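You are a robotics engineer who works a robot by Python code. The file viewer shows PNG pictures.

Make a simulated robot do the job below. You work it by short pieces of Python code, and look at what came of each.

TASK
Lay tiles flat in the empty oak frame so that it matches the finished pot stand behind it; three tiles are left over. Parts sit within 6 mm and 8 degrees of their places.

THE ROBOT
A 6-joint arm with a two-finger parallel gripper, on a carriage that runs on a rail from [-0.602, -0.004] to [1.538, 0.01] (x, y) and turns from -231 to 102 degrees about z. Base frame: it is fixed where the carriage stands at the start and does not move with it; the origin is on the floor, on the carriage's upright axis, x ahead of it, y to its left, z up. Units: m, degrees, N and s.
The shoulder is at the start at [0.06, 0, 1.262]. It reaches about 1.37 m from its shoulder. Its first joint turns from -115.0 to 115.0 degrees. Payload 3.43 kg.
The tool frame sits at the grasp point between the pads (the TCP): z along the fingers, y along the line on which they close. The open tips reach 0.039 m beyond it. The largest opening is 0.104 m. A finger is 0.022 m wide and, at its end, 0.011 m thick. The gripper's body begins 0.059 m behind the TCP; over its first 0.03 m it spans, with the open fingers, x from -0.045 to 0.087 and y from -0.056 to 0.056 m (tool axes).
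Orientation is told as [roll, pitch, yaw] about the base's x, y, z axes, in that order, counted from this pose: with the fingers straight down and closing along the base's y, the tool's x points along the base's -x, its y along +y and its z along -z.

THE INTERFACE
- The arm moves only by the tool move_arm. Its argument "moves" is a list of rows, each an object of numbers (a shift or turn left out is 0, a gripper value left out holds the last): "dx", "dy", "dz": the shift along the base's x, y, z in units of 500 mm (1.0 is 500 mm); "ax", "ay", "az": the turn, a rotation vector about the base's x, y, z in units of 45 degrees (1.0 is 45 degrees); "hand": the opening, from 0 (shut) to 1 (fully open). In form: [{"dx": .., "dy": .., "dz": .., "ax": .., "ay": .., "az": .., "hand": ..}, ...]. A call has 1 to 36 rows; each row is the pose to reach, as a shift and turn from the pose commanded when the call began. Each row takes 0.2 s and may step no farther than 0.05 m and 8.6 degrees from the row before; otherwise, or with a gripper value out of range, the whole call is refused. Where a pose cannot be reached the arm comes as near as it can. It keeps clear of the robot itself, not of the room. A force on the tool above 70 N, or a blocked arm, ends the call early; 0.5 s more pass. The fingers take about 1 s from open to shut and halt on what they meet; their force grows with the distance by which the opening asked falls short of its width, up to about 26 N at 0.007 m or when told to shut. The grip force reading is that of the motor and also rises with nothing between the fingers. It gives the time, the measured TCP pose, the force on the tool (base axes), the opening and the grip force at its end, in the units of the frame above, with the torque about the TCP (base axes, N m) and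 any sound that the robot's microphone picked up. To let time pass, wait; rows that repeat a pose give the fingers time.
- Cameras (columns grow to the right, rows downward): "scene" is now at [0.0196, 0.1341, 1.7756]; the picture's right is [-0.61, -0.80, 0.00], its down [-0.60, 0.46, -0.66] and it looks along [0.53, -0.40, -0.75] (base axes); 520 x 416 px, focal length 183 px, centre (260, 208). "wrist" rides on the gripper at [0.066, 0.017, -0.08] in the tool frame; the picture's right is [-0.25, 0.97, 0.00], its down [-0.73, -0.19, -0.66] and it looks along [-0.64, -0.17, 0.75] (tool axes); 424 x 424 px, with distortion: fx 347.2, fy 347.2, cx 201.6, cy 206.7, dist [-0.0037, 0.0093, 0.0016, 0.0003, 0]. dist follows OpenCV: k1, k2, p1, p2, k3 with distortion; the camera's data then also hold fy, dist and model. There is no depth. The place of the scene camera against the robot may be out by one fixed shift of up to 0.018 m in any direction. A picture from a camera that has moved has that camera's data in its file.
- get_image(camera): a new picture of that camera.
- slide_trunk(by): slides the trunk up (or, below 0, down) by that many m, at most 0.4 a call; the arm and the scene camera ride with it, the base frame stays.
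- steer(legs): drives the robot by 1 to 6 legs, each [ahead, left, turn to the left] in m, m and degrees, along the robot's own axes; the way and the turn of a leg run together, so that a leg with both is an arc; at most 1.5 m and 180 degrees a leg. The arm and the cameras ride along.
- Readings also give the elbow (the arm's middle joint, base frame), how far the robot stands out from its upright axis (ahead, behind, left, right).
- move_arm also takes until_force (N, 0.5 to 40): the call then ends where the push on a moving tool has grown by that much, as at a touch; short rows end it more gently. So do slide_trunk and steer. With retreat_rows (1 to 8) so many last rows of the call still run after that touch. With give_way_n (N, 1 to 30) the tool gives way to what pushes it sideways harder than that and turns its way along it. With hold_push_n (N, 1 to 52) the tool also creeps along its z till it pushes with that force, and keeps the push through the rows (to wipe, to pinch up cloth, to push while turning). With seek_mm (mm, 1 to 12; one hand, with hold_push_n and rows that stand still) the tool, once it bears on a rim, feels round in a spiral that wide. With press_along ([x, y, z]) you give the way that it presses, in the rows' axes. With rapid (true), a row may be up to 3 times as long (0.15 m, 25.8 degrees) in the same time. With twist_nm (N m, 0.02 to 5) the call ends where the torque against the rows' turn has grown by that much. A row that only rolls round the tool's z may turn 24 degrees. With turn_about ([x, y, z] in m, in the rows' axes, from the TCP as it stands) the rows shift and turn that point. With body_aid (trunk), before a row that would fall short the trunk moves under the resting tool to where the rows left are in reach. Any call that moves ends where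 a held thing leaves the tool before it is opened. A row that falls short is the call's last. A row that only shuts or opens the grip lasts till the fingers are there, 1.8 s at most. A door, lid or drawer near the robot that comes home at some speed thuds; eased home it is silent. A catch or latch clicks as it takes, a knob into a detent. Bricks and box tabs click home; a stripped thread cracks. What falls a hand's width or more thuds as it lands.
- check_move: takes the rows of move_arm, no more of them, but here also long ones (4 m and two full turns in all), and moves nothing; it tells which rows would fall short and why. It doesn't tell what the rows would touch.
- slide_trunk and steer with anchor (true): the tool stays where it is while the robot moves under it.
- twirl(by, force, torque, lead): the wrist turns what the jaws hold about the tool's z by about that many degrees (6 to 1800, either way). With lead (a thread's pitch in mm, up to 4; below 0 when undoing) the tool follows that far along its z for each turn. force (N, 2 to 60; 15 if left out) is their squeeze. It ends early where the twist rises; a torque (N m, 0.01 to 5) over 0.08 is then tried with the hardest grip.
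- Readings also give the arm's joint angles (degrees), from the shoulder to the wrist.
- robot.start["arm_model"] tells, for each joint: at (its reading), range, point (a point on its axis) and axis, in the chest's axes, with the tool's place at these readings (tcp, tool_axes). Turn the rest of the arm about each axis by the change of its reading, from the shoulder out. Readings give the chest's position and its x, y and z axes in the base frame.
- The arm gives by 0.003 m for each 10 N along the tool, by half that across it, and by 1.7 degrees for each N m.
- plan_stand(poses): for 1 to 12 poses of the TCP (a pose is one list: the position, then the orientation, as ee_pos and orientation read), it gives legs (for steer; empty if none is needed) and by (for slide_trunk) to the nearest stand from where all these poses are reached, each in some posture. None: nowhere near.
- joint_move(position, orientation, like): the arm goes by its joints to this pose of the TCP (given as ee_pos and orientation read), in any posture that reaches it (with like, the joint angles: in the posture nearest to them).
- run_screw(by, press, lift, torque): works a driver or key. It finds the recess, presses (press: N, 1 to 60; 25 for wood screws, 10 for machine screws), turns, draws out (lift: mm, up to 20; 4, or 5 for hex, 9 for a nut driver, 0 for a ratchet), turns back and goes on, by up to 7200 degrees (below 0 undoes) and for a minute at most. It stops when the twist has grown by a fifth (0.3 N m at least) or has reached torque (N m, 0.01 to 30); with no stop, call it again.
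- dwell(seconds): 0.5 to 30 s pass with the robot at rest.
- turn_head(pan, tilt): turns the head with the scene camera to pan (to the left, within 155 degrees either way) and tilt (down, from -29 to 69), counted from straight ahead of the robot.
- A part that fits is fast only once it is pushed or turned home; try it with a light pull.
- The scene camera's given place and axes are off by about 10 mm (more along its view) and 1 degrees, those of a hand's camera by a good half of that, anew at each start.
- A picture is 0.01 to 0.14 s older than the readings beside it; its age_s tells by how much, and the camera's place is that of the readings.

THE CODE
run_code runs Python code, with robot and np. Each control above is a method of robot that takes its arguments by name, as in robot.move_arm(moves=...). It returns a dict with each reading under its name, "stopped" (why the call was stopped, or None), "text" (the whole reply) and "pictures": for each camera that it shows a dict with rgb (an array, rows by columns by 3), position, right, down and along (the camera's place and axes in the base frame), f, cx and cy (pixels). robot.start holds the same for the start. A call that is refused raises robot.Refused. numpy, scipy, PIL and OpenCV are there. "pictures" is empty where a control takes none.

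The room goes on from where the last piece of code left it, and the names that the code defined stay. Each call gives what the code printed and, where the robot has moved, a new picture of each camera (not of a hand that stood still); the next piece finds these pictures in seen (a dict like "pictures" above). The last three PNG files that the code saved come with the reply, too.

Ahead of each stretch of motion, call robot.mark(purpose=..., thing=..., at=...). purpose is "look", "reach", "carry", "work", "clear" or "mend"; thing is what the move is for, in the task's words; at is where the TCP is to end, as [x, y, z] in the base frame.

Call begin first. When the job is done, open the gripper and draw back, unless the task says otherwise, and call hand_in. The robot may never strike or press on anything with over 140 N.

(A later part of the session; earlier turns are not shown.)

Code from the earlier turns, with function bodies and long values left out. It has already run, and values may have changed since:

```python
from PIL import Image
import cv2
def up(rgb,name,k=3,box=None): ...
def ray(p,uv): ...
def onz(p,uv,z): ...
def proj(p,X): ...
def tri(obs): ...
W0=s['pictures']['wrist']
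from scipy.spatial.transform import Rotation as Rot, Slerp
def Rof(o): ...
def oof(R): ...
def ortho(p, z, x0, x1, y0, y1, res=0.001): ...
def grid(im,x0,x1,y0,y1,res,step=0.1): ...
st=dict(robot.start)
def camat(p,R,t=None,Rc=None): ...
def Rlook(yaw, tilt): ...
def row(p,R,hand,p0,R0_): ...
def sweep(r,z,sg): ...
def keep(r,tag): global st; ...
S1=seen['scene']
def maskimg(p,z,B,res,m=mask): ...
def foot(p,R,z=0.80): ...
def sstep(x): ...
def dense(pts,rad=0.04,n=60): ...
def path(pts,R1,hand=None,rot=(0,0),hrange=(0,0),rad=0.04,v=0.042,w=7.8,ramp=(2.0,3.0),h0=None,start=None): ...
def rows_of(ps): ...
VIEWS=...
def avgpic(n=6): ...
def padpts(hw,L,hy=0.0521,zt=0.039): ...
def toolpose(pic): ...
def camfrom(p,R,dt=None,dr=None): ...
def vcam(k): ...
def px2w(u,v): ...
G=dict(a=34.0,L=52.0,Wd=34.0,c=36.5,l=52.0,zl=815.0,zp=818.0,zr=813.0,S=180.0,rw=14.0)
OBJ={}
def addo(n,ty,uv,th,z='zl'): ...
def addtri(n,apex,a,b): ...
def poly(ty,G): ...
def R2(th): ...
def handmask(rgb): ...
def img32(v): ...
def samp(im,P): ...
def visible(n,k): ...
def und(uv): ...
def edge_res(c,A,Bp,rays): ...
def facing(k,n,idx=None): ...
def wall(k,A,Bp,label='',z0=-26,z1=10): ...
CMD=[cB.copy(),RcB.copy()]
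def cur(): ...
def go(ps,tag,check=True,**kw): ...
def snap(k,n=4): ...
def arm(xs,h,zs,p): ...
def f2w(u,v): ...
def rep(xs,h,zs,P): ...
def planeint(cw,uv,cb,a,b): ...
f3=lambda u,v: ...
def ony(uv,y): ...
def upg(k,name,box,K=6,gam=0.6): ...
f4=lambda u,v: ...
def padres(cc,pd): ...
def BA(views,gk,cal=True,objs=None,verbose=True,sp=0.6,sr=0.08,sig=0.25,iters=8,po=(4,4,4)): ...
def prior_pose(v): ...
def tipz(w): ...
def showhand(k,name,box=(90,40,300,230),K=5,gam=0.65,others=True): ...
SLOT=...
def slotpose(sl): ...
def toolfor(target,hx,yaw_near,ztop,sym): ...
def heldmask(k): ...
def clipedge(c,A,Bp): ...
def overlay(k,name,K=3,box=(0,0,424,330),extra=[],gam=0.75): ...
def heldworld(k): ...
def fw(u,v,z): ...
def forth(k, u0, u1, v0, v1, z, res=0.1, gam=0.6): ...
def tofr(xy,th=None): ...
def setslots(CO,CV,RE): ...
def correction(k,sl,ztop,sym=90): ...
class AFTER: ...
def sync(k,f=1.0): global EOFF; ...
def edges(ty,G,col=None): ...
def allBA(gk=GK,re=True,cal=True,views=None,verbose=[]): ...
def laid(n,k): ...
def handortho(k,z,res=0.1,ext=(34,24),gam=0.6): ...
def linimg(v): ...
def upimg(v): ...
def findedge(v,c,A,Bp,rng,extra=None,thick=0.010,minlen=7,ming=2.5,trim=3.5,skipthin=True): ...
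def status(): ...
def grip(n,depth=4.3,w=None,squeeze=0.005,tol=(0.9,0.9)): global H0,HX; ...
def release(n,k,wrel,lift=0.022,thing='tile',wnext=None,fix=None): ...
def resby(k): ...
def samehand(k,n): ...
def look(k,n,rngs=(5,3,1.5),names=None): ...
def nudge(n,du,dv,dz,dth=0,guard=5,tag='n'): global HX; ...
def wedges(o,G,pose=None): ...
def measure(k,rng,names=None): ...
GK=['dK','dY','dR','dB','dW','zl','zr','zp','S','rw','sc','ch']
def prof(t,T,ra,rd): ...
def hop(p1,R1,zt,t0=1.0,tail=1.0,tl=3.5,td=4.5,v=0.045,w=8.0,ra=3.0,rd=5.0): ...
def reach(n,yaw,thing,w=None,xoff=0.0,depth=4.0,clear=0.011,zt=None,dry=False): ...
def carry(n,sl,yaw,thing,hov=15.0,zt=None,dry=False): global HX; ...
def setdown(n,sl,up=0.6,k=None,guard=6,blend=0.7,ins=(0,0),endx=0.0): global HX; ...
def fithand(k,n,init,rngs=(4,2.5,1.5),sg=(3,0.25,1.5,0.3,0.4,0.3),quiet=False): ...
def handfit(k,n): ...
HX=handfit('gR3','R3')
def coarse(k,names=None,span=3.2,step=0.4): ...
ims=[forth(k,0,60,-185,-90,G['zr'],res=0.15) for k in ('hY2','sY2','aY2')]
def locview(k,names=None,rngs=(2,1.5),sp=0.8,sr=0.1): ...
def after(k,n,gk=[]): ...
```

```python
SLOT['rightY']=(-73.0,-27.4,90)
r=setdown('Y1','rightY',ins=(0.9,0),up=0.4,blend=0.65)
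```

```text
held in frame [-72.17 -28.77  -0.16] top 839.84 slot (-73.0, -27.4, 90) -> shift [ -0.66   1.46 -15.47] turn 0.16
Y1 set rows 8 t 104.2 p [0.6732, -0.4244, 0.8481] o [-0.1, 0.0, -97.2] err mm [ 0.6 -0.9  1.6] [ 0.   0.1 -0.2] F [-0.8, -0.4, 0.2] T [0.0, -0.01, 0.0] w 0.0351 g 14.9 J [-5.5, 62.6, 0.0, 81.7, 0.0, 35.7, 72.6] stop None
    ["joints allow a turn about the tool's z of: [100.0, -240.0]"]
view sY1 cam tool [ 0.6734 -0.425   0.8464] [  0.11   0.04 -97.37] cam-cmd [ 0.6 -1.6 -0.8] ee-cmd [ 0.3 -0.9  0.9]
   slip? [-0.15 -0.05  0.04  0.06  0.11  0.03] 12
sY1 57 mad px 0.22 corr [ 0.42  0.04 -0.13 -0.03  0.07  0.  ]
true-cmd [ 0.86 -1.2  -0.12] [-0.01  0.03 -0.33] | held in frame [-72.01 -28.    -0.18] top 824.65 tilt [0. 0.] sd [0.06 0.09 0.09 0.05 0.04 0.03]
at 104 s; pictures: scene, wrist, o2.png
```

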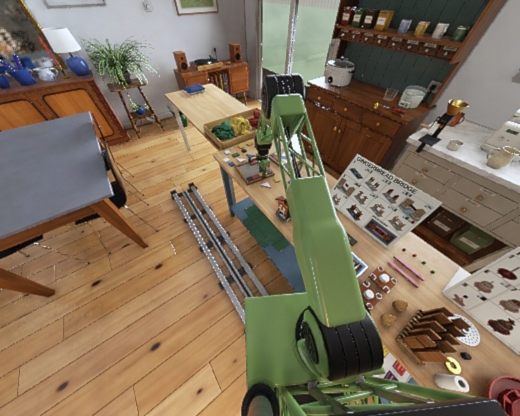

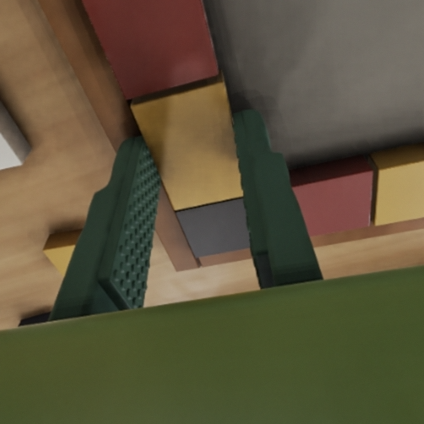

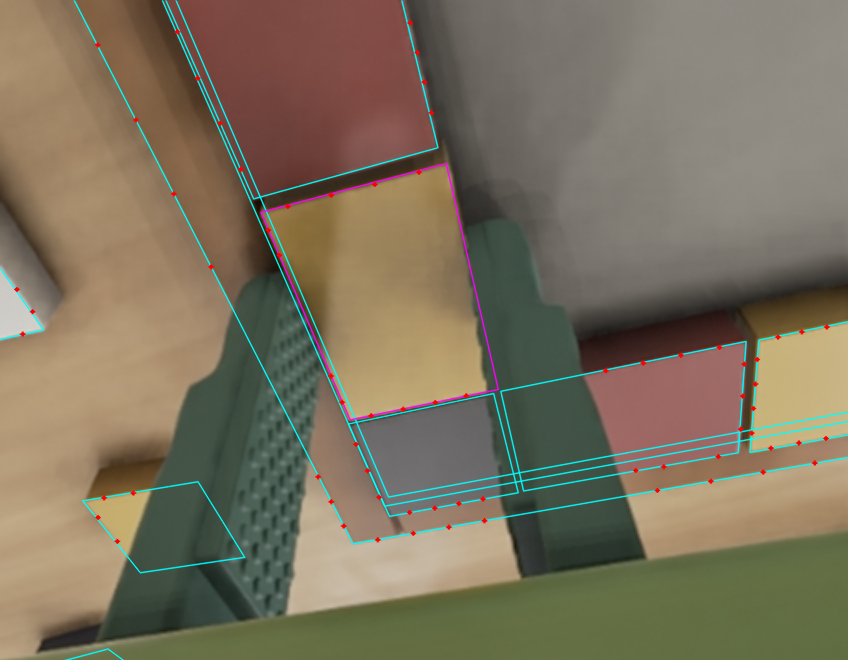

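```python
release('Y1','sY1',0.040,thing='yellow oblong tile',wnext=0.048,fix=(-1.0,0.4,0))
allBA(GK); status(); print(OBJ['WT1']['pose'],OBJ['WT1']['sd'])
```

```text
Y1 release rows 7 t 106.1 p [0.6741, -0.4211, 0.8691] o [0.0, 0.0, -97.1] err mm [2.5 1.9 0.6] [ 0.  -0.  -0.1] F [-0.6, -0.4, 0.1] T [0.03, -0.02, 0.01] w 0.048 g 0.2 J [-5.6, 61.1, 0.0, 82.2, 0.0, 36.6, 72.6] stop None
    ["joints allow a turn about the tool's z of: [100.0, -240.0]"]
view aY1 cam tool [ 0.6734 -0.4214  0.8695] [  0.13   0.08 -97.29] cam-cmd [1.4 1.5 0.2] ee-cmd [ 2.2  1.9 -0.1]
aY1 86 mad px 0.28 corr [-0.49 -1.43 -0.55 -0.11  0.06 -0.07]
laid Y1 [-72.67 -27.41  -0.21] +- [0.07 0.08 0.22] true-cmd [ 1.3   0.28 -0.51]
LK3 [-73.15 -72.92   0.25] | LR2 [-28.44 -72.66  -0.16] | LR1 [-72.72  26.94   0.35] | LK1 [ 73.19 -73.22   0.33] | LK2 [-73.54  73.07   0.09] | LR3 [ 73.11 -27.95   0.34] | LY2 [ 26.55 -73.16   0.13] | LY1 [-72.67 -27.41  -0.21] | 
cal [  6.53   4.45 -15.97  -0.17  -0.49   0.  ] +- [0.11 0.07 0.25 0.02 0.02 0.03] pad [10.44 69.69  0.96 18.8 ] padrms 0.65
dK 0.97(0.04) dY 0.86(0.05) dR 0.95(0.05) dB 1.09(0.04) dW 0.73(0.04) zl 813.91(0.26) zr 818.08(0.26) zp 823.89(0.26) S 184.62(0.14) rw 13.33(0.05) sc 1.00(0.00) ch 1.54(0.06)
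aY1 86 mad px 0.21 corr [-0.45 -1.25 -0.42 -0.09  0.04 -0.06]
LK3 [-73.32 -72.95   0.01] | LR2 [-28.3  -72.77  -0.04] | LR1 [-72.79  26.99   0.32] | LK1 [ 73.34 -73.35   0.15] | LK2 [-73.58  73.08   0.19] | LR3 [ 73.18 -28.2    0.13] | LY2 [ 26.62 -73.24   0.04] | LY1 [-72.64 -27.42  -0.23] | 
[ 582.47828362 -388.17944393  -53.44858372] [0.10846276 0.09184171 0.09217816]
at 106 s; pictures: scene, wrist, o1.png
```

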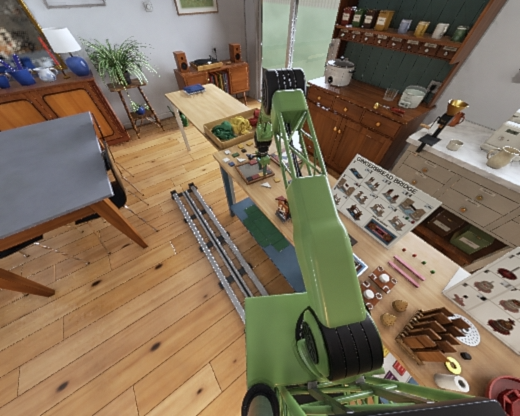

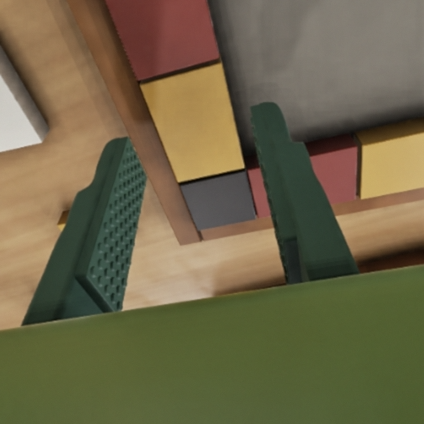

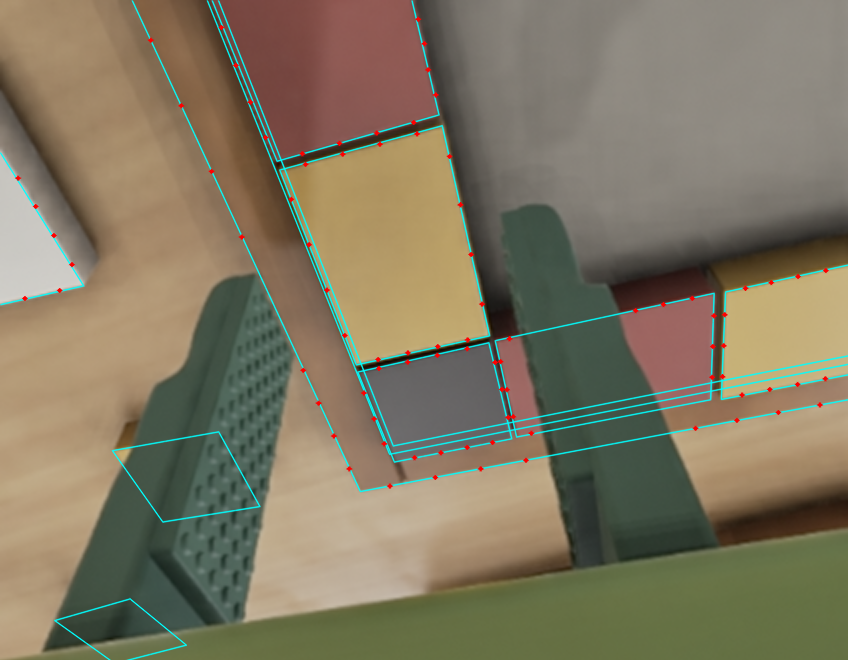

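```python
EOFF=np.array([0.1,-0.3,-0.6])*1e-3
reach('WT1',OBJ['WT1']['pose'][2]-90,'white triangle tile',depth=3.8)
```

```text
WT1 reach rows 12 t 108.8 p [0.5863, -0.394, 0.8361] o [-0.3, -0.1, -143.5] err mm [ 0.2 -0.9 -0.3] [ 0.2  0.3 -0.1] F [0.5, 0.4, -0.1] T [0.0, 0.02, -0.01] w 0.048 g 0.1 J [-4.9, 58.8, 0.0, 96.4, 0.2, 24.9, 118.2] stop None
    ["joints allow a turn about the tool's z of: [50.0, -290.0]"]
view rWT1 cam tool [ 0.5854 -0.3945  0.8365] [  -0.04    0.1  -143.7 ] cam-cmd [-0.6 -1.8 -0.5] ee-cmd [ 0.3 -1.2 -0.9]
rWT1 26 mad px 0.12 corr [ 0.13  0.33  0.6   0.02  0.02 -0.03]
tile in tool [ 0.53 -7.12 23.01] angle -0.1 depth at contact 3.30 true-cmd [-0.03 -1.15 -0.12] [ 0.15  0.07 -0.21]
at 109 s; pictures: scene, wrist, o2.png
```

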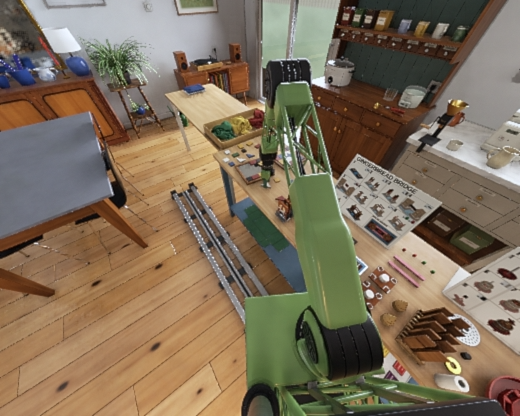

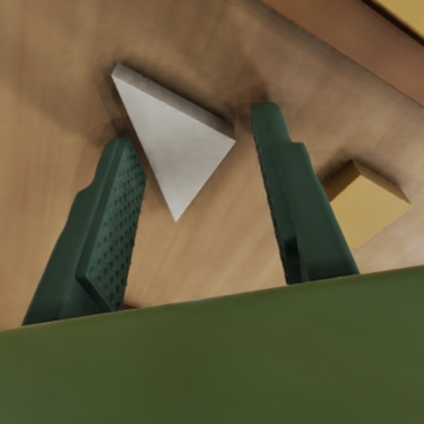

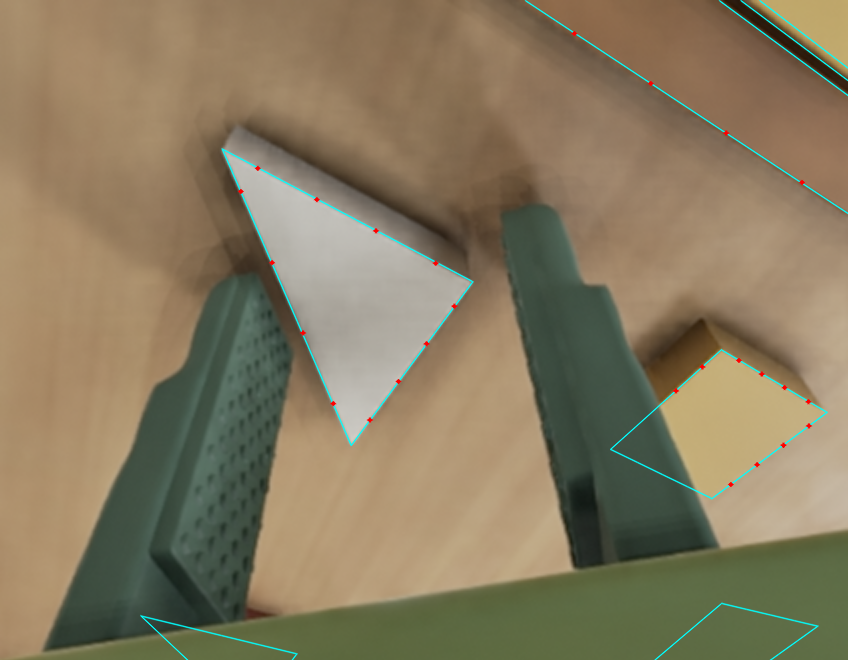

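```python
grip('WT1',depth=3.6,tol=(0.9,0.7))
SLOT.update({'T+-':(37.5,-37.6,-45),'T--':(-37.0,-37.1,-135),'T++':(37.4,37.4,45),'T-+':(-37.1,37.4,135)})
carry('WT1','T+-',-142,'white triangle tile to the far left inner corner',hov=15)
```

```text
WT1 grip rows 2 t 109.9 p [0.586, -0.3937, 0.8363] o [0.0, -0.1, -143.7] err mm [-0.1 -0.6 -0.1] [-0.1  0.1 -0.3] F [-0.7, 0.2, 3.2] T [0.07, 0.11, -0.02] w 0.0369 g 14.9 J [-4.9, 58.8, 0.0, 96.6, 0.0, 24.5, 118.4] stop None
    ['mean force: [0.18, 0.13, 0.45]', "joints allow a turn about the tool's z of: [50.0, -290.0]"]
view gWT1 cam tool [ 0.5856 -0.3957  0.836 ] [   0.08    0.07 -143.74] cam-cmd [-0.4 -2.9 -1. ] ee-cmd [-0.  -0.9 -0.7]
expected [  0.53  -5.97 -90.    22.81   0.     0.  ]
in hand [  0.41  -5.82 -90.05  23.13   0.11  -0.04] +- [0.23 0.09 0.12 0.27 0.22 0.2 ] res by edge {0: -0.37, 1: -0.05, 2: -0.05}
depth 3.22
WT1 carry rows 11 t 112.3 p [0.7842, -0.453, 0.8623] o [-0.2, -0.1, -142.1] err mm [-0.4  0.1  0.3] [ 0.1  0.2 -0.3] F [-0.4, 0.4, -0.8] T [-0.02, 0.0, 0.01] w 0.0369 g 14.7 J [-6.6, 69.9, 0.0, 58.4, -0.1, 51.9, 118.6] stop None
    ["joints allow a turn about the tool's z of: [50.0, -290.0]"]
view hWT1 cam tool [ 0.7843 -0.4538  0.8621] [  -0.08   -0.09 -142.21] cam-cmd [-0.1 -1.  -0.5] ee-cmd [-0.3 -0.2 -0.3]
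   slip? [-0.01 -0.01  0.07  0.02  0.04 -0.03] 15
hWT1 72 mad px 0.17 corr [-0.1  -0.39  0.24 -0.05  0.06 -0.05]
true-cmd [-0.32 -1.   -0.18] [-0.01  0.21 -0.44] | held in frame [ 37.11 -38.33  44.56] top 839.33 tilt [ 0.1 -0. ] sd [0.05 0.05 0.07 0.05 0.04 0.03]
held in frame [ 37.11 -38.33  44.56] top 839.33 slot (37.5, -37.6, -45) -> shift [  0.47   0.68 -15.44] turn 0.44
at 112 s; pictures: scene, wrist, o3.png, o1.png
```

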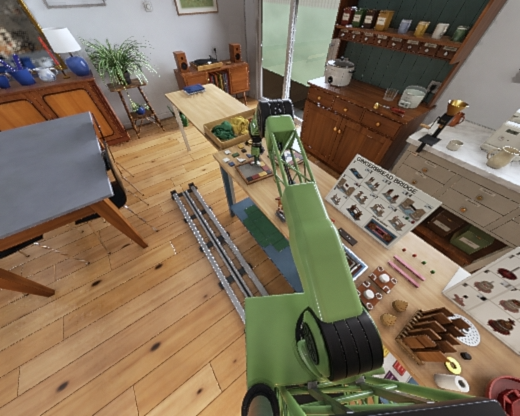

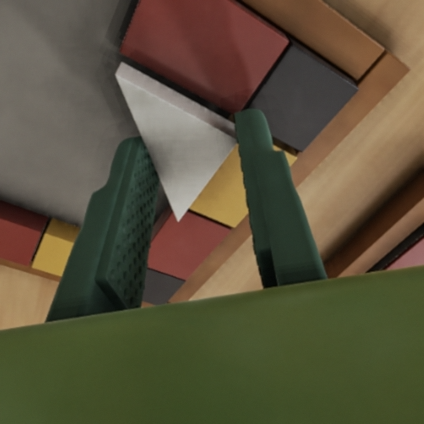

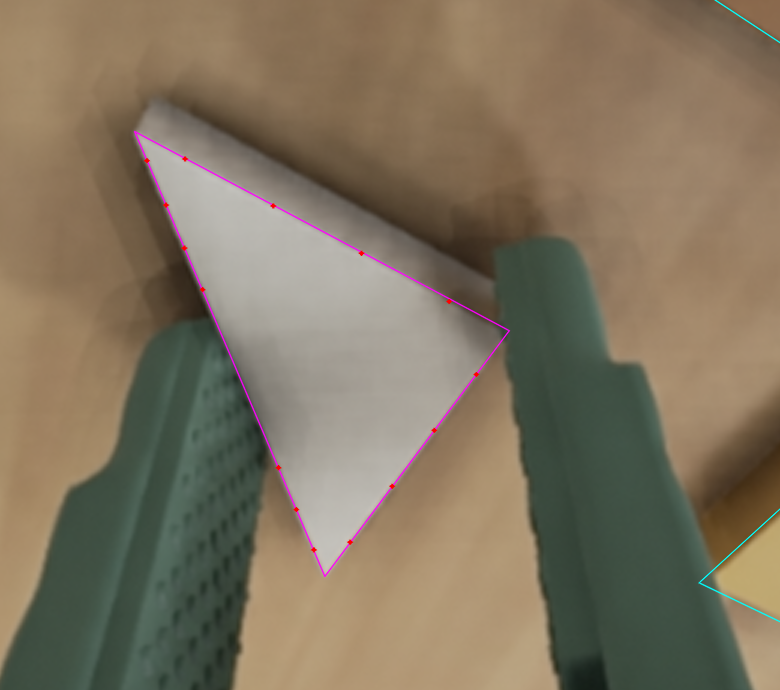

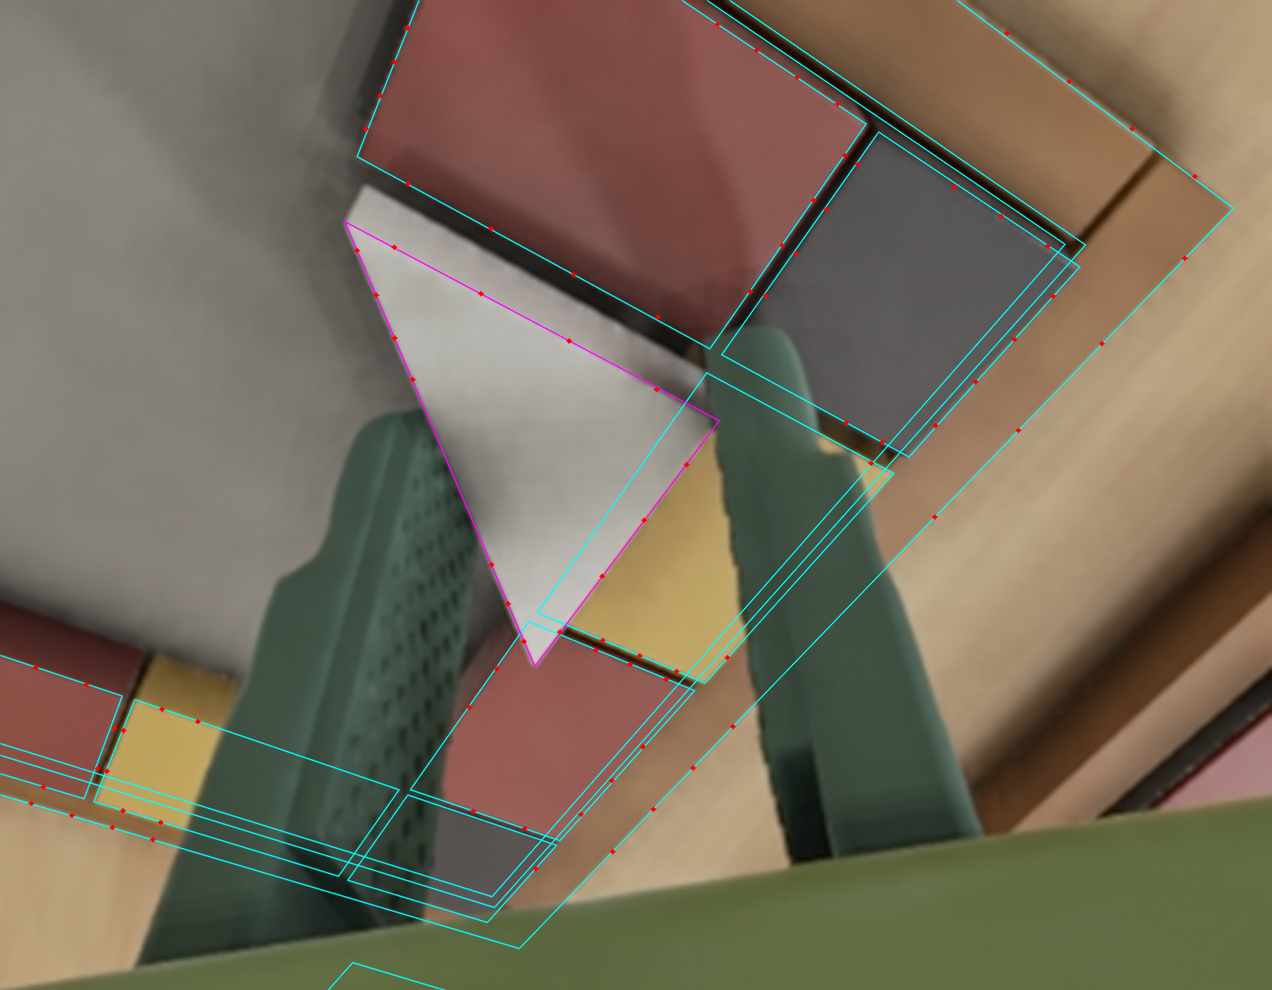

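```python
EBAR=np.array([-0.1,-0.4,-0.3])*1e-3
def upfor(extra=1.3): return tipz(st['gripper_width'])*1000-HX[3]+extra
print(upfor())
r=setdown('WT1','T+-',ins=(-0.9,0.9),up=upfor(),blend=0.6,guard=4)
```

```text
4.516379162858196
held in frame [ 37.11 -38.33  44.56] top 839.33 slot (37.5, -37.6, -45) -> shift [  0.47   0.68 -10.92] turn 0.44
WT1 set rows 8 t 114.2 p [0.785, -0.4525, 0.8514] o [0.0, -0.1, -141.7] err mm [0.  0.2 0.2] [-0.1  0.1 -0.4] F [-0.6, 0.3, -0.1] T [0.0, -0.03, 0.03] w 0.0369 g 15.0 J [-6.7, 70.6, 0.0, 58.1, -0.1, 51.4, 118.2] stop None
    ["joints allow a turn about the tool's z of: [50.0, -290.0]"]
view sWT1 cam tool [ 0.7852 -0.453   0.8514] [  -0.02   -0.07 -141.63] cam-cmd [ 0.3 -0.5 -0.4] ee-cmd [ 0.1 -0.1 -0.4]
   slip? [ 0.03 -0.02  0.05  0.06  0.03 -0.02] 15
sWT1 70 mad px 0.16 corr [ 0.2   0.08  0.67 -0.02  0.13 -0.07]
true-cmd [ 0.44 -0.22  0.28] [-0.06  0.19 -0.39] | held in frame [ 38.08 -37.13 -44.95] top 828.93 tilt [0.1 0. ] sd [0.05 0.04 0.07 0.04 0.04 0.03]
at 114 s; pictures: scene, wrist, o2.png
```

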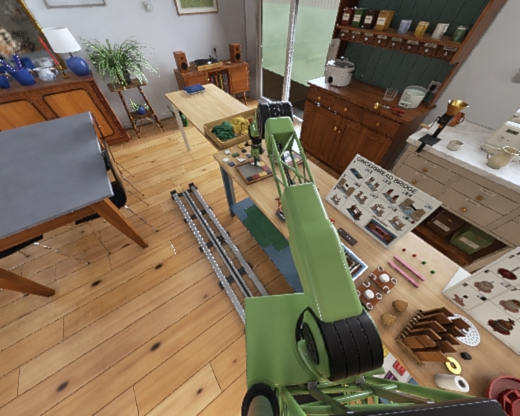

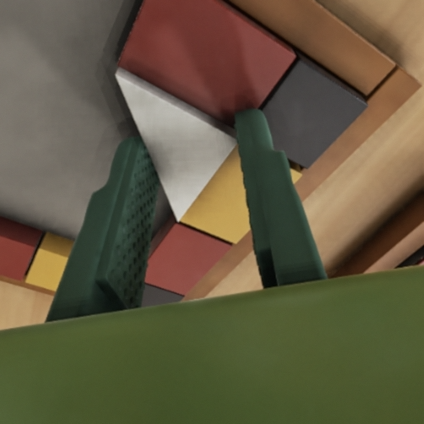

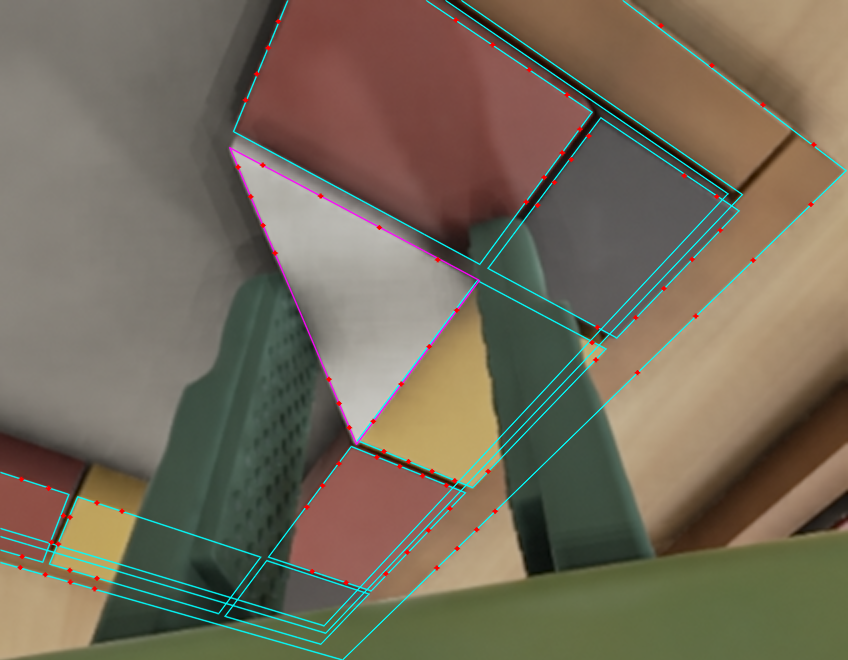

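```python
release('WT1','sWT1',0.0405,thing='white triangle tile',wnext=0.048,lift=0.018)
overlay('aWT1','o1.png',K=3); resby('aWT1'); print(OBJ['B1']['pose'])
```

```text
WT1 release rows 5 t 116.0 p [0.785, -0.4521, 0.87] o [0.0, -0.1, -141.7] err mm [0.  0.6 0.8] [-0.1  0.1 -0.4] F [-0.3, -0.1, -0.2] T [-0.03, -0.02, 0.01] w 0.0476 g 0.1 J [-6.7, 69.5, 0.0, 58.3, -0.1, 52.2, 118.2] stop None
    ["joints allow a turn about the tool's z of: [50.0, -290.0]"]
view aWT1 cam tool [ 0.7852 -0.4534  0.8709] [   0.04   -0.06 -141.62] cam-cmd [ 0.3 -1.   1.1] ee-cmd [0.1 0.3 0.2]
aWT1 90 mad px 0.17 corr [ 0.22  0.1  -0.08 -0.03  0.04 -0.01]
laid WT1 [ 38.39 -37.42 -44.55] +- [0.1  0.06 0.15] true-cmd [ 0.44 -0.23  0.56]
LK3 [-73.32 -72.95   0.01] | LR2 [-28.3  -72.77  -0.04] | LR1 [-72.79  26.99   0.32] | LK1 [ 73.34 -73.35   0.15] | LK2 [-73.58  73.08   0.19] | LR3 [ 73.18 -28.2    0.13] | LY2 [ 26.62 -73.24   0.04] | LY1 [-72.64 -27.42  -0.23] | LWT1 [ 38.39 -37.42 -44.55] | 
aWT1 FR.1:-0.17 FR.2:-0.02 FR.3:1.14 LK3.0:-0.05 LK3.3:-0.01 LR2.0:-0.09 LR2.1:0.03 LR2.2:-0.50 LR2.3:-0.14 LR1.0:-0.27 LR1.2:0.07 LR1.3:0.63 LK1.1:-0.08 LK1.2:-0.33 LK1.3:-0.45 LR3.0:0.47 LR3.1:0.23 LR3.2:1.37 LR3.3:-0.01 LY2.0:-0.23 LY2.1:0.07 LY2.2:-0.08 LY2.3:-0.31 LY1.0:0.16 LY1.2:-0.11 LY1.3:-0.01 LWT1.0:-0.46 LWT1.1:-0.24 LWT1.2:-0.17
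[ 506.46546776 -543.53403777    1.51515416]
at 116 s; pictures: scene, wrist, o1.png
```

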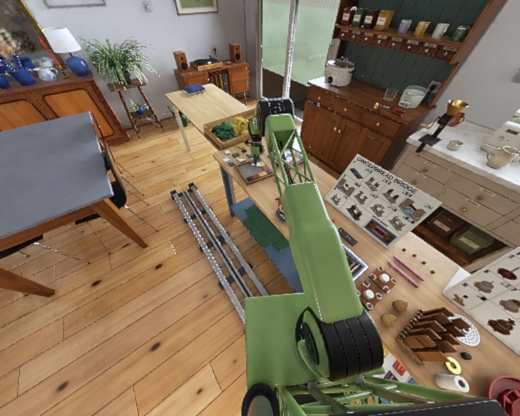

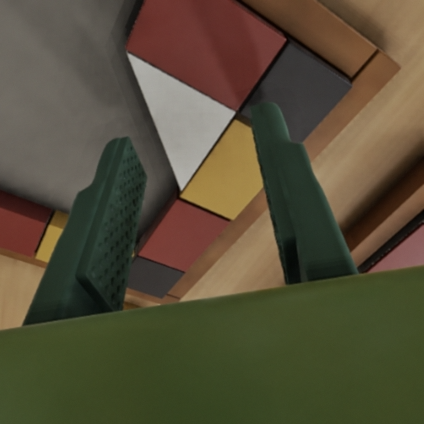

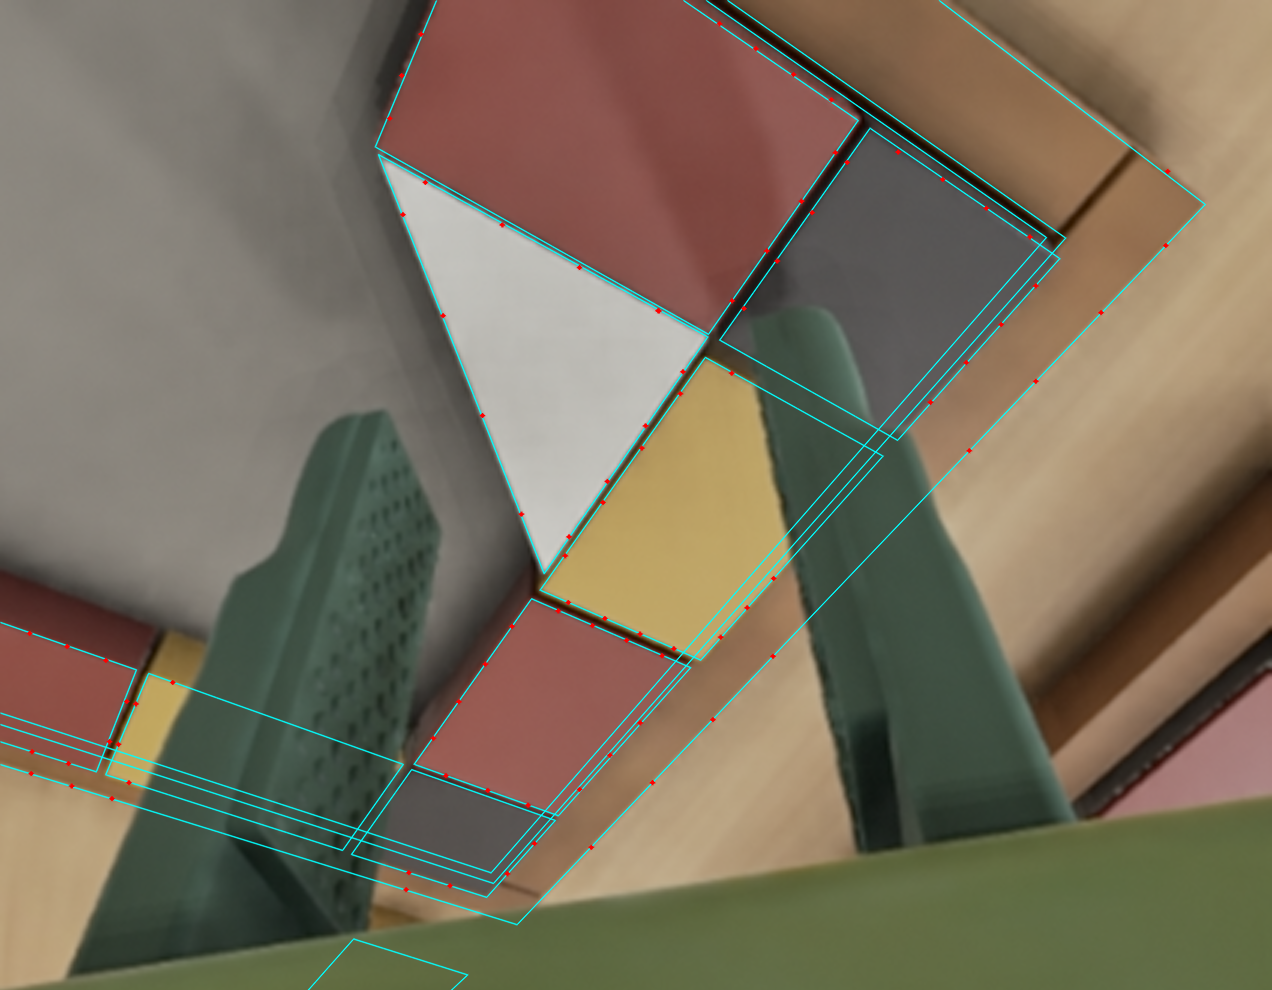

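```python
allBA(GK); status()
rest=[OBJ[n]['pose'][:2]*1e-3 for n in 'K4 Y3 Y4 R4 B2 W1 W2 WT2 BT1 BT2 B1'.split()]
sl=[f2w(*q) for q in [(73,73),(-27,73),(73,27),(-37,-37),(-37,37),(-28,0)]]
for xs,h in [(0.03,-33.5),(0.04,-33.7),(0.05,-34)]: rep(xs,h,1.132,rest+sl)
c0=vcam('W0')
up(W0['rgb'],'o1.png',6,(20,215,220,335)); up(S1['rgb'],'o2.png',10,(190,125,300,210)); up(seen['scene']['rgb'],'o3.png',10,(190,100,300,185))
```

```text
cal [  6.56   4.48 -15.95  -0.16  -0.5    0.01] +- [0.11 0.07 0.25 0.02 0.02 0.03] pad [10.44 69.68  0.97 18.78] padrms 0.65
dK 1.04(0.04) dY 0.91(0.04) dR 0.98(0.05) dB 1.12(0.04) dW 0.83(0.04) zl 813.90(0.26) zr 818.03(0.26) zp 823.90(0.26) S 184.65(0.13) rw 13.33(0.05) sc 1.00(0.00) ch 1.56(0.06)
aWT1 90 mad px 0.11 corr [ 0.16  0.08 -0.15 -0.02  0.03 -0.  ]
LK3 [-73.33 -72.9   -0.01] | LR2 [-28.32 -72.75  -0.09] | LR1 [-72.81  27.01   0.25] | LK1 [ 73.3  -73.36   0.08] | LK2 [-73.6   73.12   0.18] | LR3 [ 73.23 -28.18   0.06] | LY2 [ 26.58 -73.24  -0.08] | LY1 [-72.69 -27.46  -0.23] | LWT1 [ 38.35 -37.45 -44.54] | 
0.03 -33.5 1.132 J1 -17.0 16.0 elbow 31.0 113.0 wrist 11.1 70.0 r 0.67 1.11
0.04 -33.7 1.132 J1 -17.0 16.0 elbow 34.0 114.0 wrist 10.4 68.0 r 0.66 1.1
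0.05 -34 1.132 J1 -17.0 17.0 elbow 37.0 115.0 wrist 9.7 66.0 r 0.65 1.09
at 116 s; pictures: o1.png, o2.png, o3.png
```

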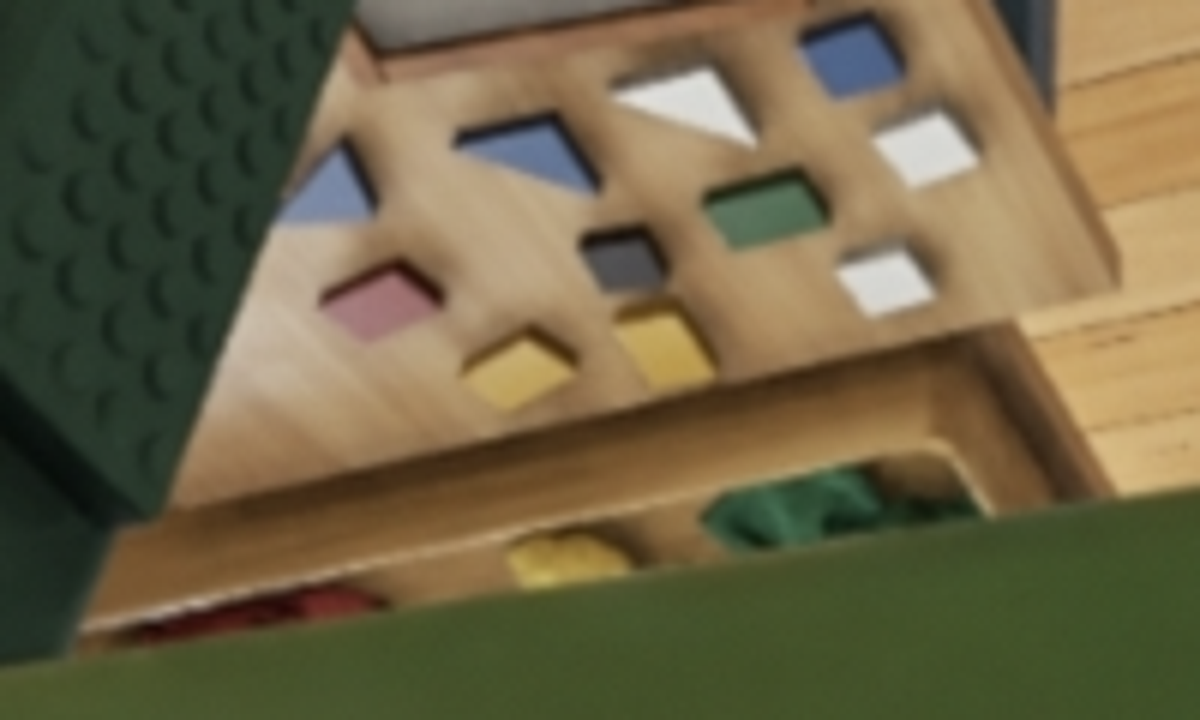

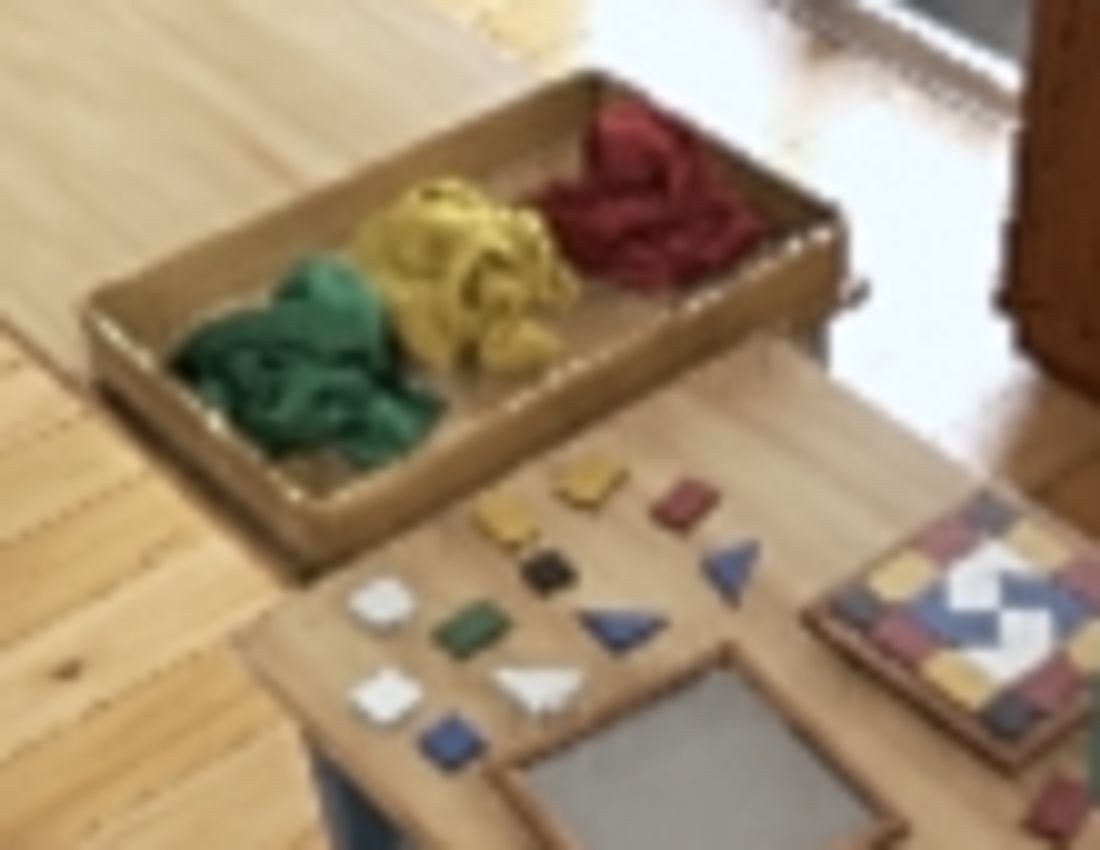

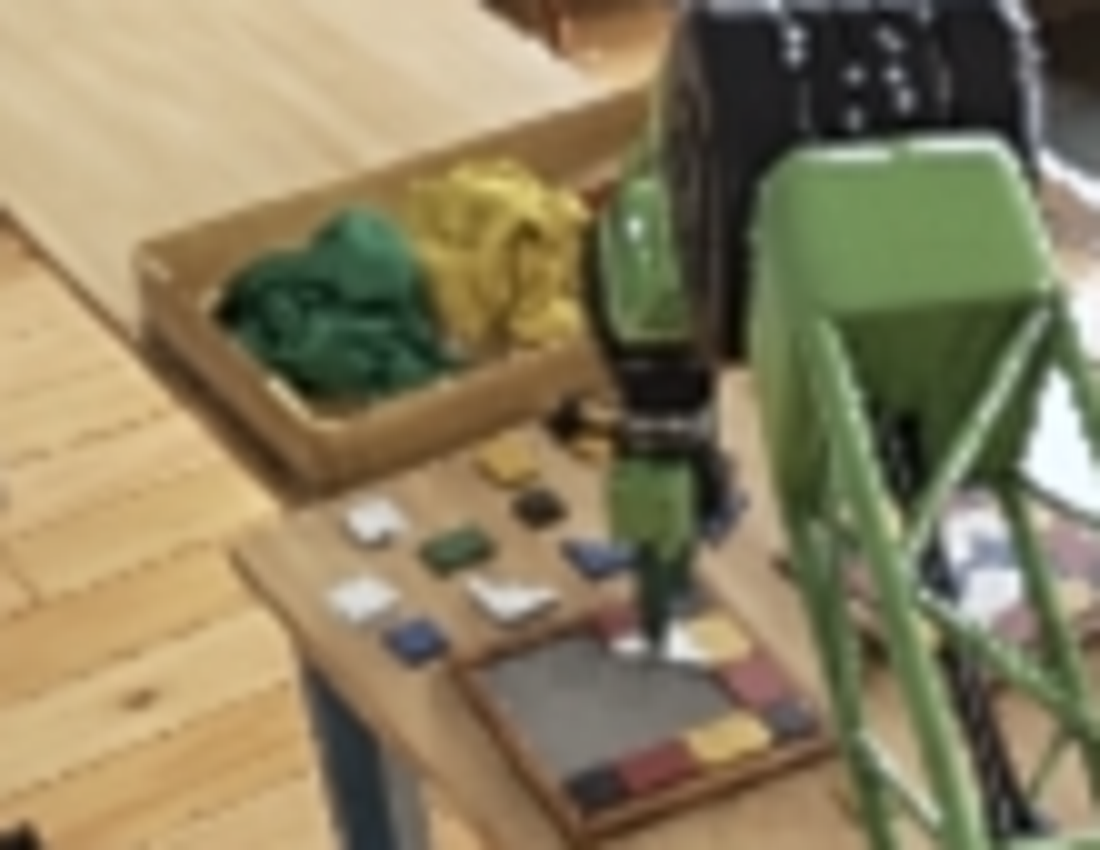

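```python
Sn=seen['scene']
w1=np.r_[OBJ['W1']['pose'][:2],G['zl']]*1e-3
oS1=proj(S1,w1)[0]-np.array([380/10+190-.5,602/10+125-.5]); oSn=proj(Sn,w1)[0]-np.array([375/10+190-.5,520/10+100-.5]); print(oS1,oSn)
print(tri([(c0,(950/6+20-.5,440/6+215-.5)),(S1,np.array([310/10+190-.5,515/10+125-.5])+oS1),(Sn,np.array([325/10+190-.5,440/10+100-.5])+oSn)]))
for z in (0.75,0.8,0.85,0.9): print(z,onz(c0,[(950/6+20-.5,440/6+215-.5),(500/6+20-.5,538/6+215-.5)],z).round(3))
```

```text
[-0.16319326 -3.50533308] [-0.4952822  -3.64077494]
(array([ 1.15652067, -0.3709031 ,  0.82509201]), [array([-1.3, -1.2]), array([-0.2, -0.3]), array([-0.5, -0.2])])
0.75 [[ 1.261 -0.412  0.75 ]
 [ 1.262 -0.711  0.75 ]]
0.8 [[ 1.196 -0.384  0.8  ]
 [ 1.197 -0.662  0.8  ]]
0.85 [[ 1.132 -0.355  0.85 ]
 [ 1.133 -0.613  0.85 ]]
0.9 [[ 1.067 -0.327  0.9  ]
 [ 1.068 -0.564  0.9  ]]
at 116 s; pictures: none, as the robot has not moved
```

```python
h=np.radians(-33.7); d=np.array([0.277,0.0018])
leg=[float(d@[np.cos(h),np.sin(h)]),float(d@[-np.sin(h),np.cos(h)]),0.0]
robot.mark(purpose='reach',thing='black square tile of the far group',at=[1.033,-0.51,0.87])
r=keep(robot.steer(legs=[[0,0,-3.4],leg]),'ahead'); print(r['text'])
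snap('C'); VIEWS['C']['pose']=prior_pose(VIEWS['C']); overlay('C','o1.png')
```

```text
t: 118.6
ee_pos: [1.0361, -0.5134, 0.8693]
orientation: [0.0, 0.1, -145.1]
wrist_force: [0.0, 0.0, -0.9]
wrist_torque: [0.01, -0.01, 0.02]
gripper_width: 0.0476
grip_force: 0.0
joint angles: [-6.7, 69.5, 0.0, 58.4, 0.0, 52.1, 118.0]
elbow: [0.6881, -0.3364, 1.3333]
trunk travel left (down, up): [-0.747, 0.243]
robot x, y, heading: [0.0489, -0.0005, -33.9]
stands out: [1.501, 0.803, 1.078, 0.605]
chest position: [0.0468, 0.0005, 1.1317]
chest axes: [[0.8313, -0.5558, 0.0], [0.5558, 0.8313, 0.0], [0.0, 0.0, 1.0]]
head pan, tilt: [-5.0, 52.0]
view C cam tool [ 1.036  -0.514   0.8704] [   0.01    0.12 -145.26] cam-cmd [251.2 -61.5   0.6] ee-cmd [251.2 -61.   -0.5]
at 119 s; pictures: scene, wrist, o1.png
```

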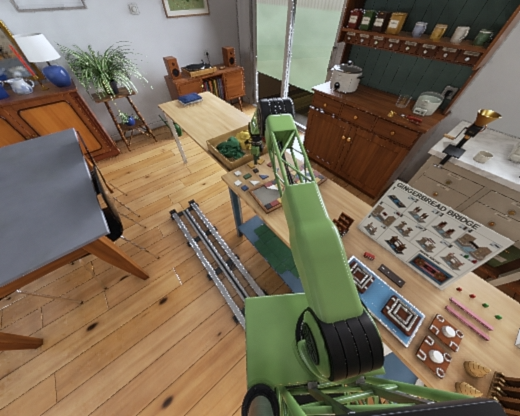

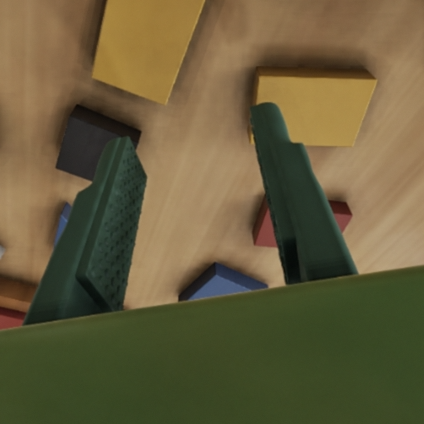

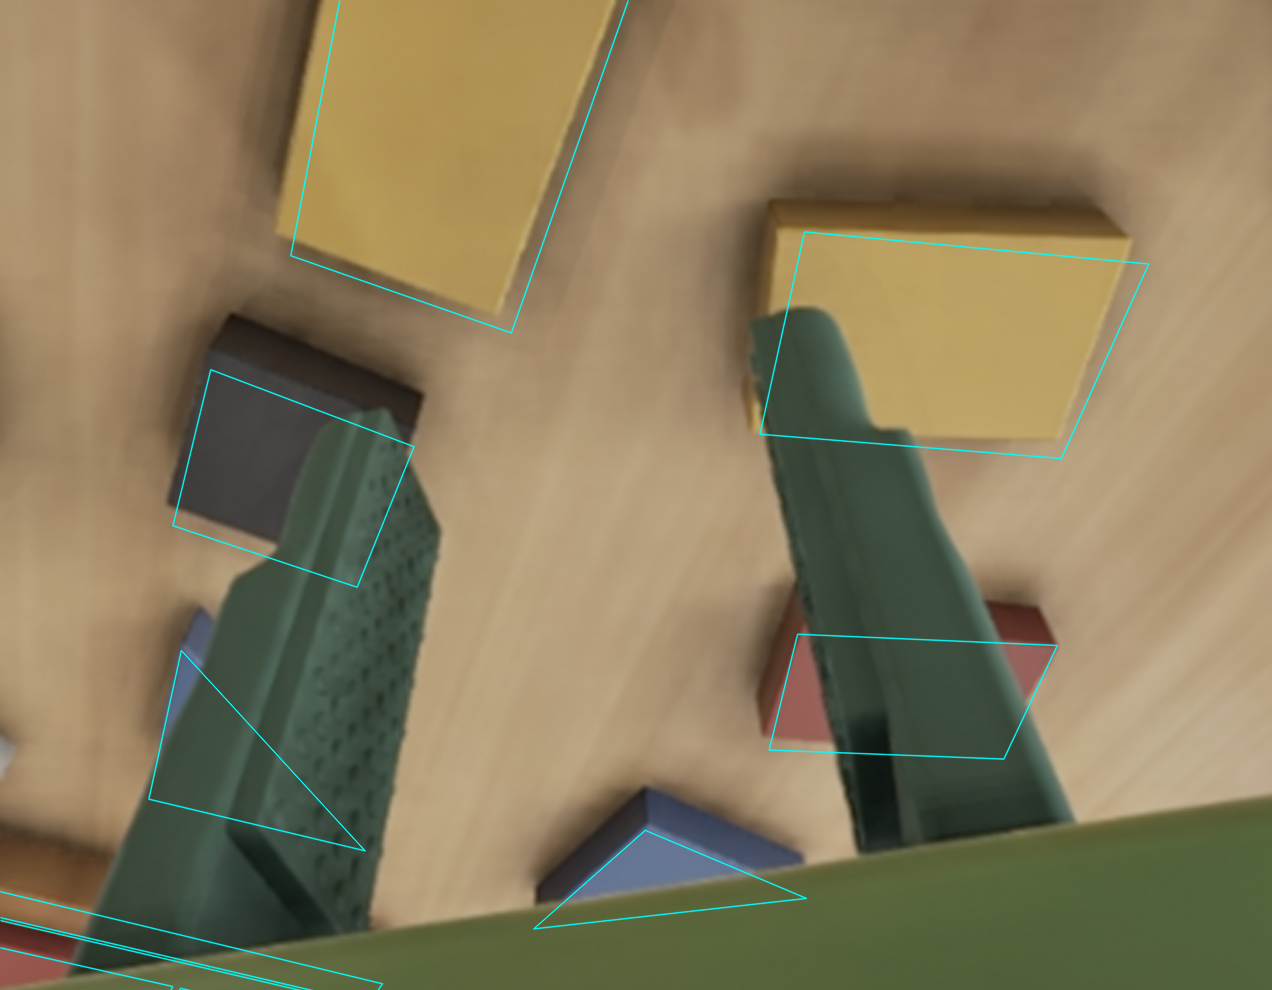

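```python
def coarseobj(k,n,span=5,dth=6):
    v=VIEWS[k]; linimg(v); im=img32(v); c=vcam(k); o=OBJ[n]; best=(-9,None)
    bad=cv2.dilate(v['mask']|(v['extra'] if v.get('extra') is not None else 0),np.ones((3,3),np.uint8))
    Q=[];N=[]
    for a,b in edges(o['ty'],G,o['col']):
        L=np.linalg.norm(b-a); d=(b-a)/L
        for t in np.arange(3,L-2,2.0): Q.append(a+d*t); N.append([d[1],-d[0]])
    Q=np.array(Q);N=np.array(N); g=np.arange(-span,span+.01,0.5); D=np.array([(a,b) for a in g for b in g])
    for th in np.arange(-dth,dth+.01,1.0):
        Rm=R2(o['pose'][2]+th); I=[]
        for off in (0.7,-0.7,-2.2):
            X=((Q+N*off)@Rm.T+o['pose'][:2])[None]+D[:,None]; X=np.concatenate([X,np.full(X.shape[:2]+(1,),G[o['z']])],-1)*1e-3
            P=proj(c,X.reshape(-1,3)); I.append(samp(im,P).reshape(len(D),len(Q),3))
            Pi=np.clip(P.round().astype(int),0,423); okk=((P.min(1)>2)&(P.max(1)<421)&(bad[Pi[:,1],Pi[:,0]]==0)).reshape(len(D),-1); ok=okk if off==0.7 else ok&okk
        sc_=((np.sqrt(np.linalg.norm(I[0]-I[2],axis=-1))-np.sqrt(np.linalg.norm(I[1]-I[2],axis=-1)))*ok).sum(1)/len(Q)-0.004*(D**2).sum(1)-0.002*th*th
        if sc_.max()>best[0]: best=(sc_.max(),np.r_[D[sc_.argmax()],th])
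    o['pose']=o['pose']+best[1]; print(n,'moved',best[1],'score %.2f'%best[0])
for n in ('Y3','Y4','K4','R4'): coarseobj('C',n)
for rng in (2.5,1.5):
    measure('C',rng); BA(['C'],[],cal=False,objs=['Y3','Y4','K4','R4'],sp=0.45,sr=0.07,verbose=rng==1.5)
VIEWS['C'].pop('cmd'); allBA(GK); overlay('C','o1.png')
for n in 'K4 Y3 Y4 R4 B2 W1 W2 WT2 BT1 BT2 B1 GR'.split(): print(n,OBJ[n]['pose'].round(1),OBJ[n].get('sd',np.zeros(3)).round(1))
p,R=VIEWS['C']['pose']; CMD[0]=p-np.array([0.4,-0.2,0.5])*1e-3; CMD[1]=Rot.from_euler('z',oof(R)[2]+0.39-oof(CMD[1])[2],degrees=True).as_matrix()@CMD[1]; print(CMD[0],oof(CMD[1]),oof(R))
```

```text
Y3 moved [ 2.5  2.  -2. ] score 4.08
Y4 moved [1. 3. 4.] score 3.97
K4 moved [ 3.5  1.  -3. ] score 2.15
R4 moved [ 2.  1. -3.] score 1.44
C 44 mad px 0.12 corr [-0.6   0.26  0.28 -0.05  0.08 -0.02]
cal [  6.6    4.47 -15.98  -0.17  -0.51   0.01] +- [0.1  0.07 0.25 0.02 0.02 0.03] pad [10.45 69.69  0.98 18.78] padrms 0.64
dK 1.06(0.04) dY 0.92(0.04) dR 1.00(0.04) dB 1.13(0.04) dW 0.83(0.04) zl 813.87(0.26) zr 818.01(0.26) zp 823.90(0.26) S 184.71(0.13) rw 13.33(0.05) sc 1.01(0.00) ch 1.58(0.06)
C 44 mad px 0.11 corr [-0.72  0.2   0.25 -0.06  0.07 -0.03]
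K4 [ 995.  -472.7   -7.1] [0.3 0.2 0.6]
Y3 [1061.4 -483.3   -2.6] [0.3 0.3 0.2]
Y4 [1053.8 -564.7  -71.4] [0.3 0.3 0.2]
R4 [ 983.2 -602.6  -77.6] [0.4 0.3 0.5]
B2 [ 903.9 -313.7    0. ] [1.9 4.  4. ]
W1 [1048.7 -359.5    0. ] [0. 0. 0.]
W2 [ 967.  -304.7    3. ] [0. 0. 0.]
WT2 [ 903.5 -389.9  134.1] [0.2 0.2 0.2]
BT1 [ 911.6 -475.1  131.9] [0.2 0.2 0.1]
BT2 [ 903.1 -580.7   31.1] [0.2 0.2 0.1]
B1 [ 506.5 -543.6    1.5] [0.1 0.1 0.1]
GR [ 984.7 -394.    90.1] [0.9 2.  2. ]
[ 1.03494551 -0.51327849  0.86958259] [   0.            0.         -144.84089669] [   0.01910406    0.01888316 -145.23089669]
at 119 s; pictures: o1.png
```

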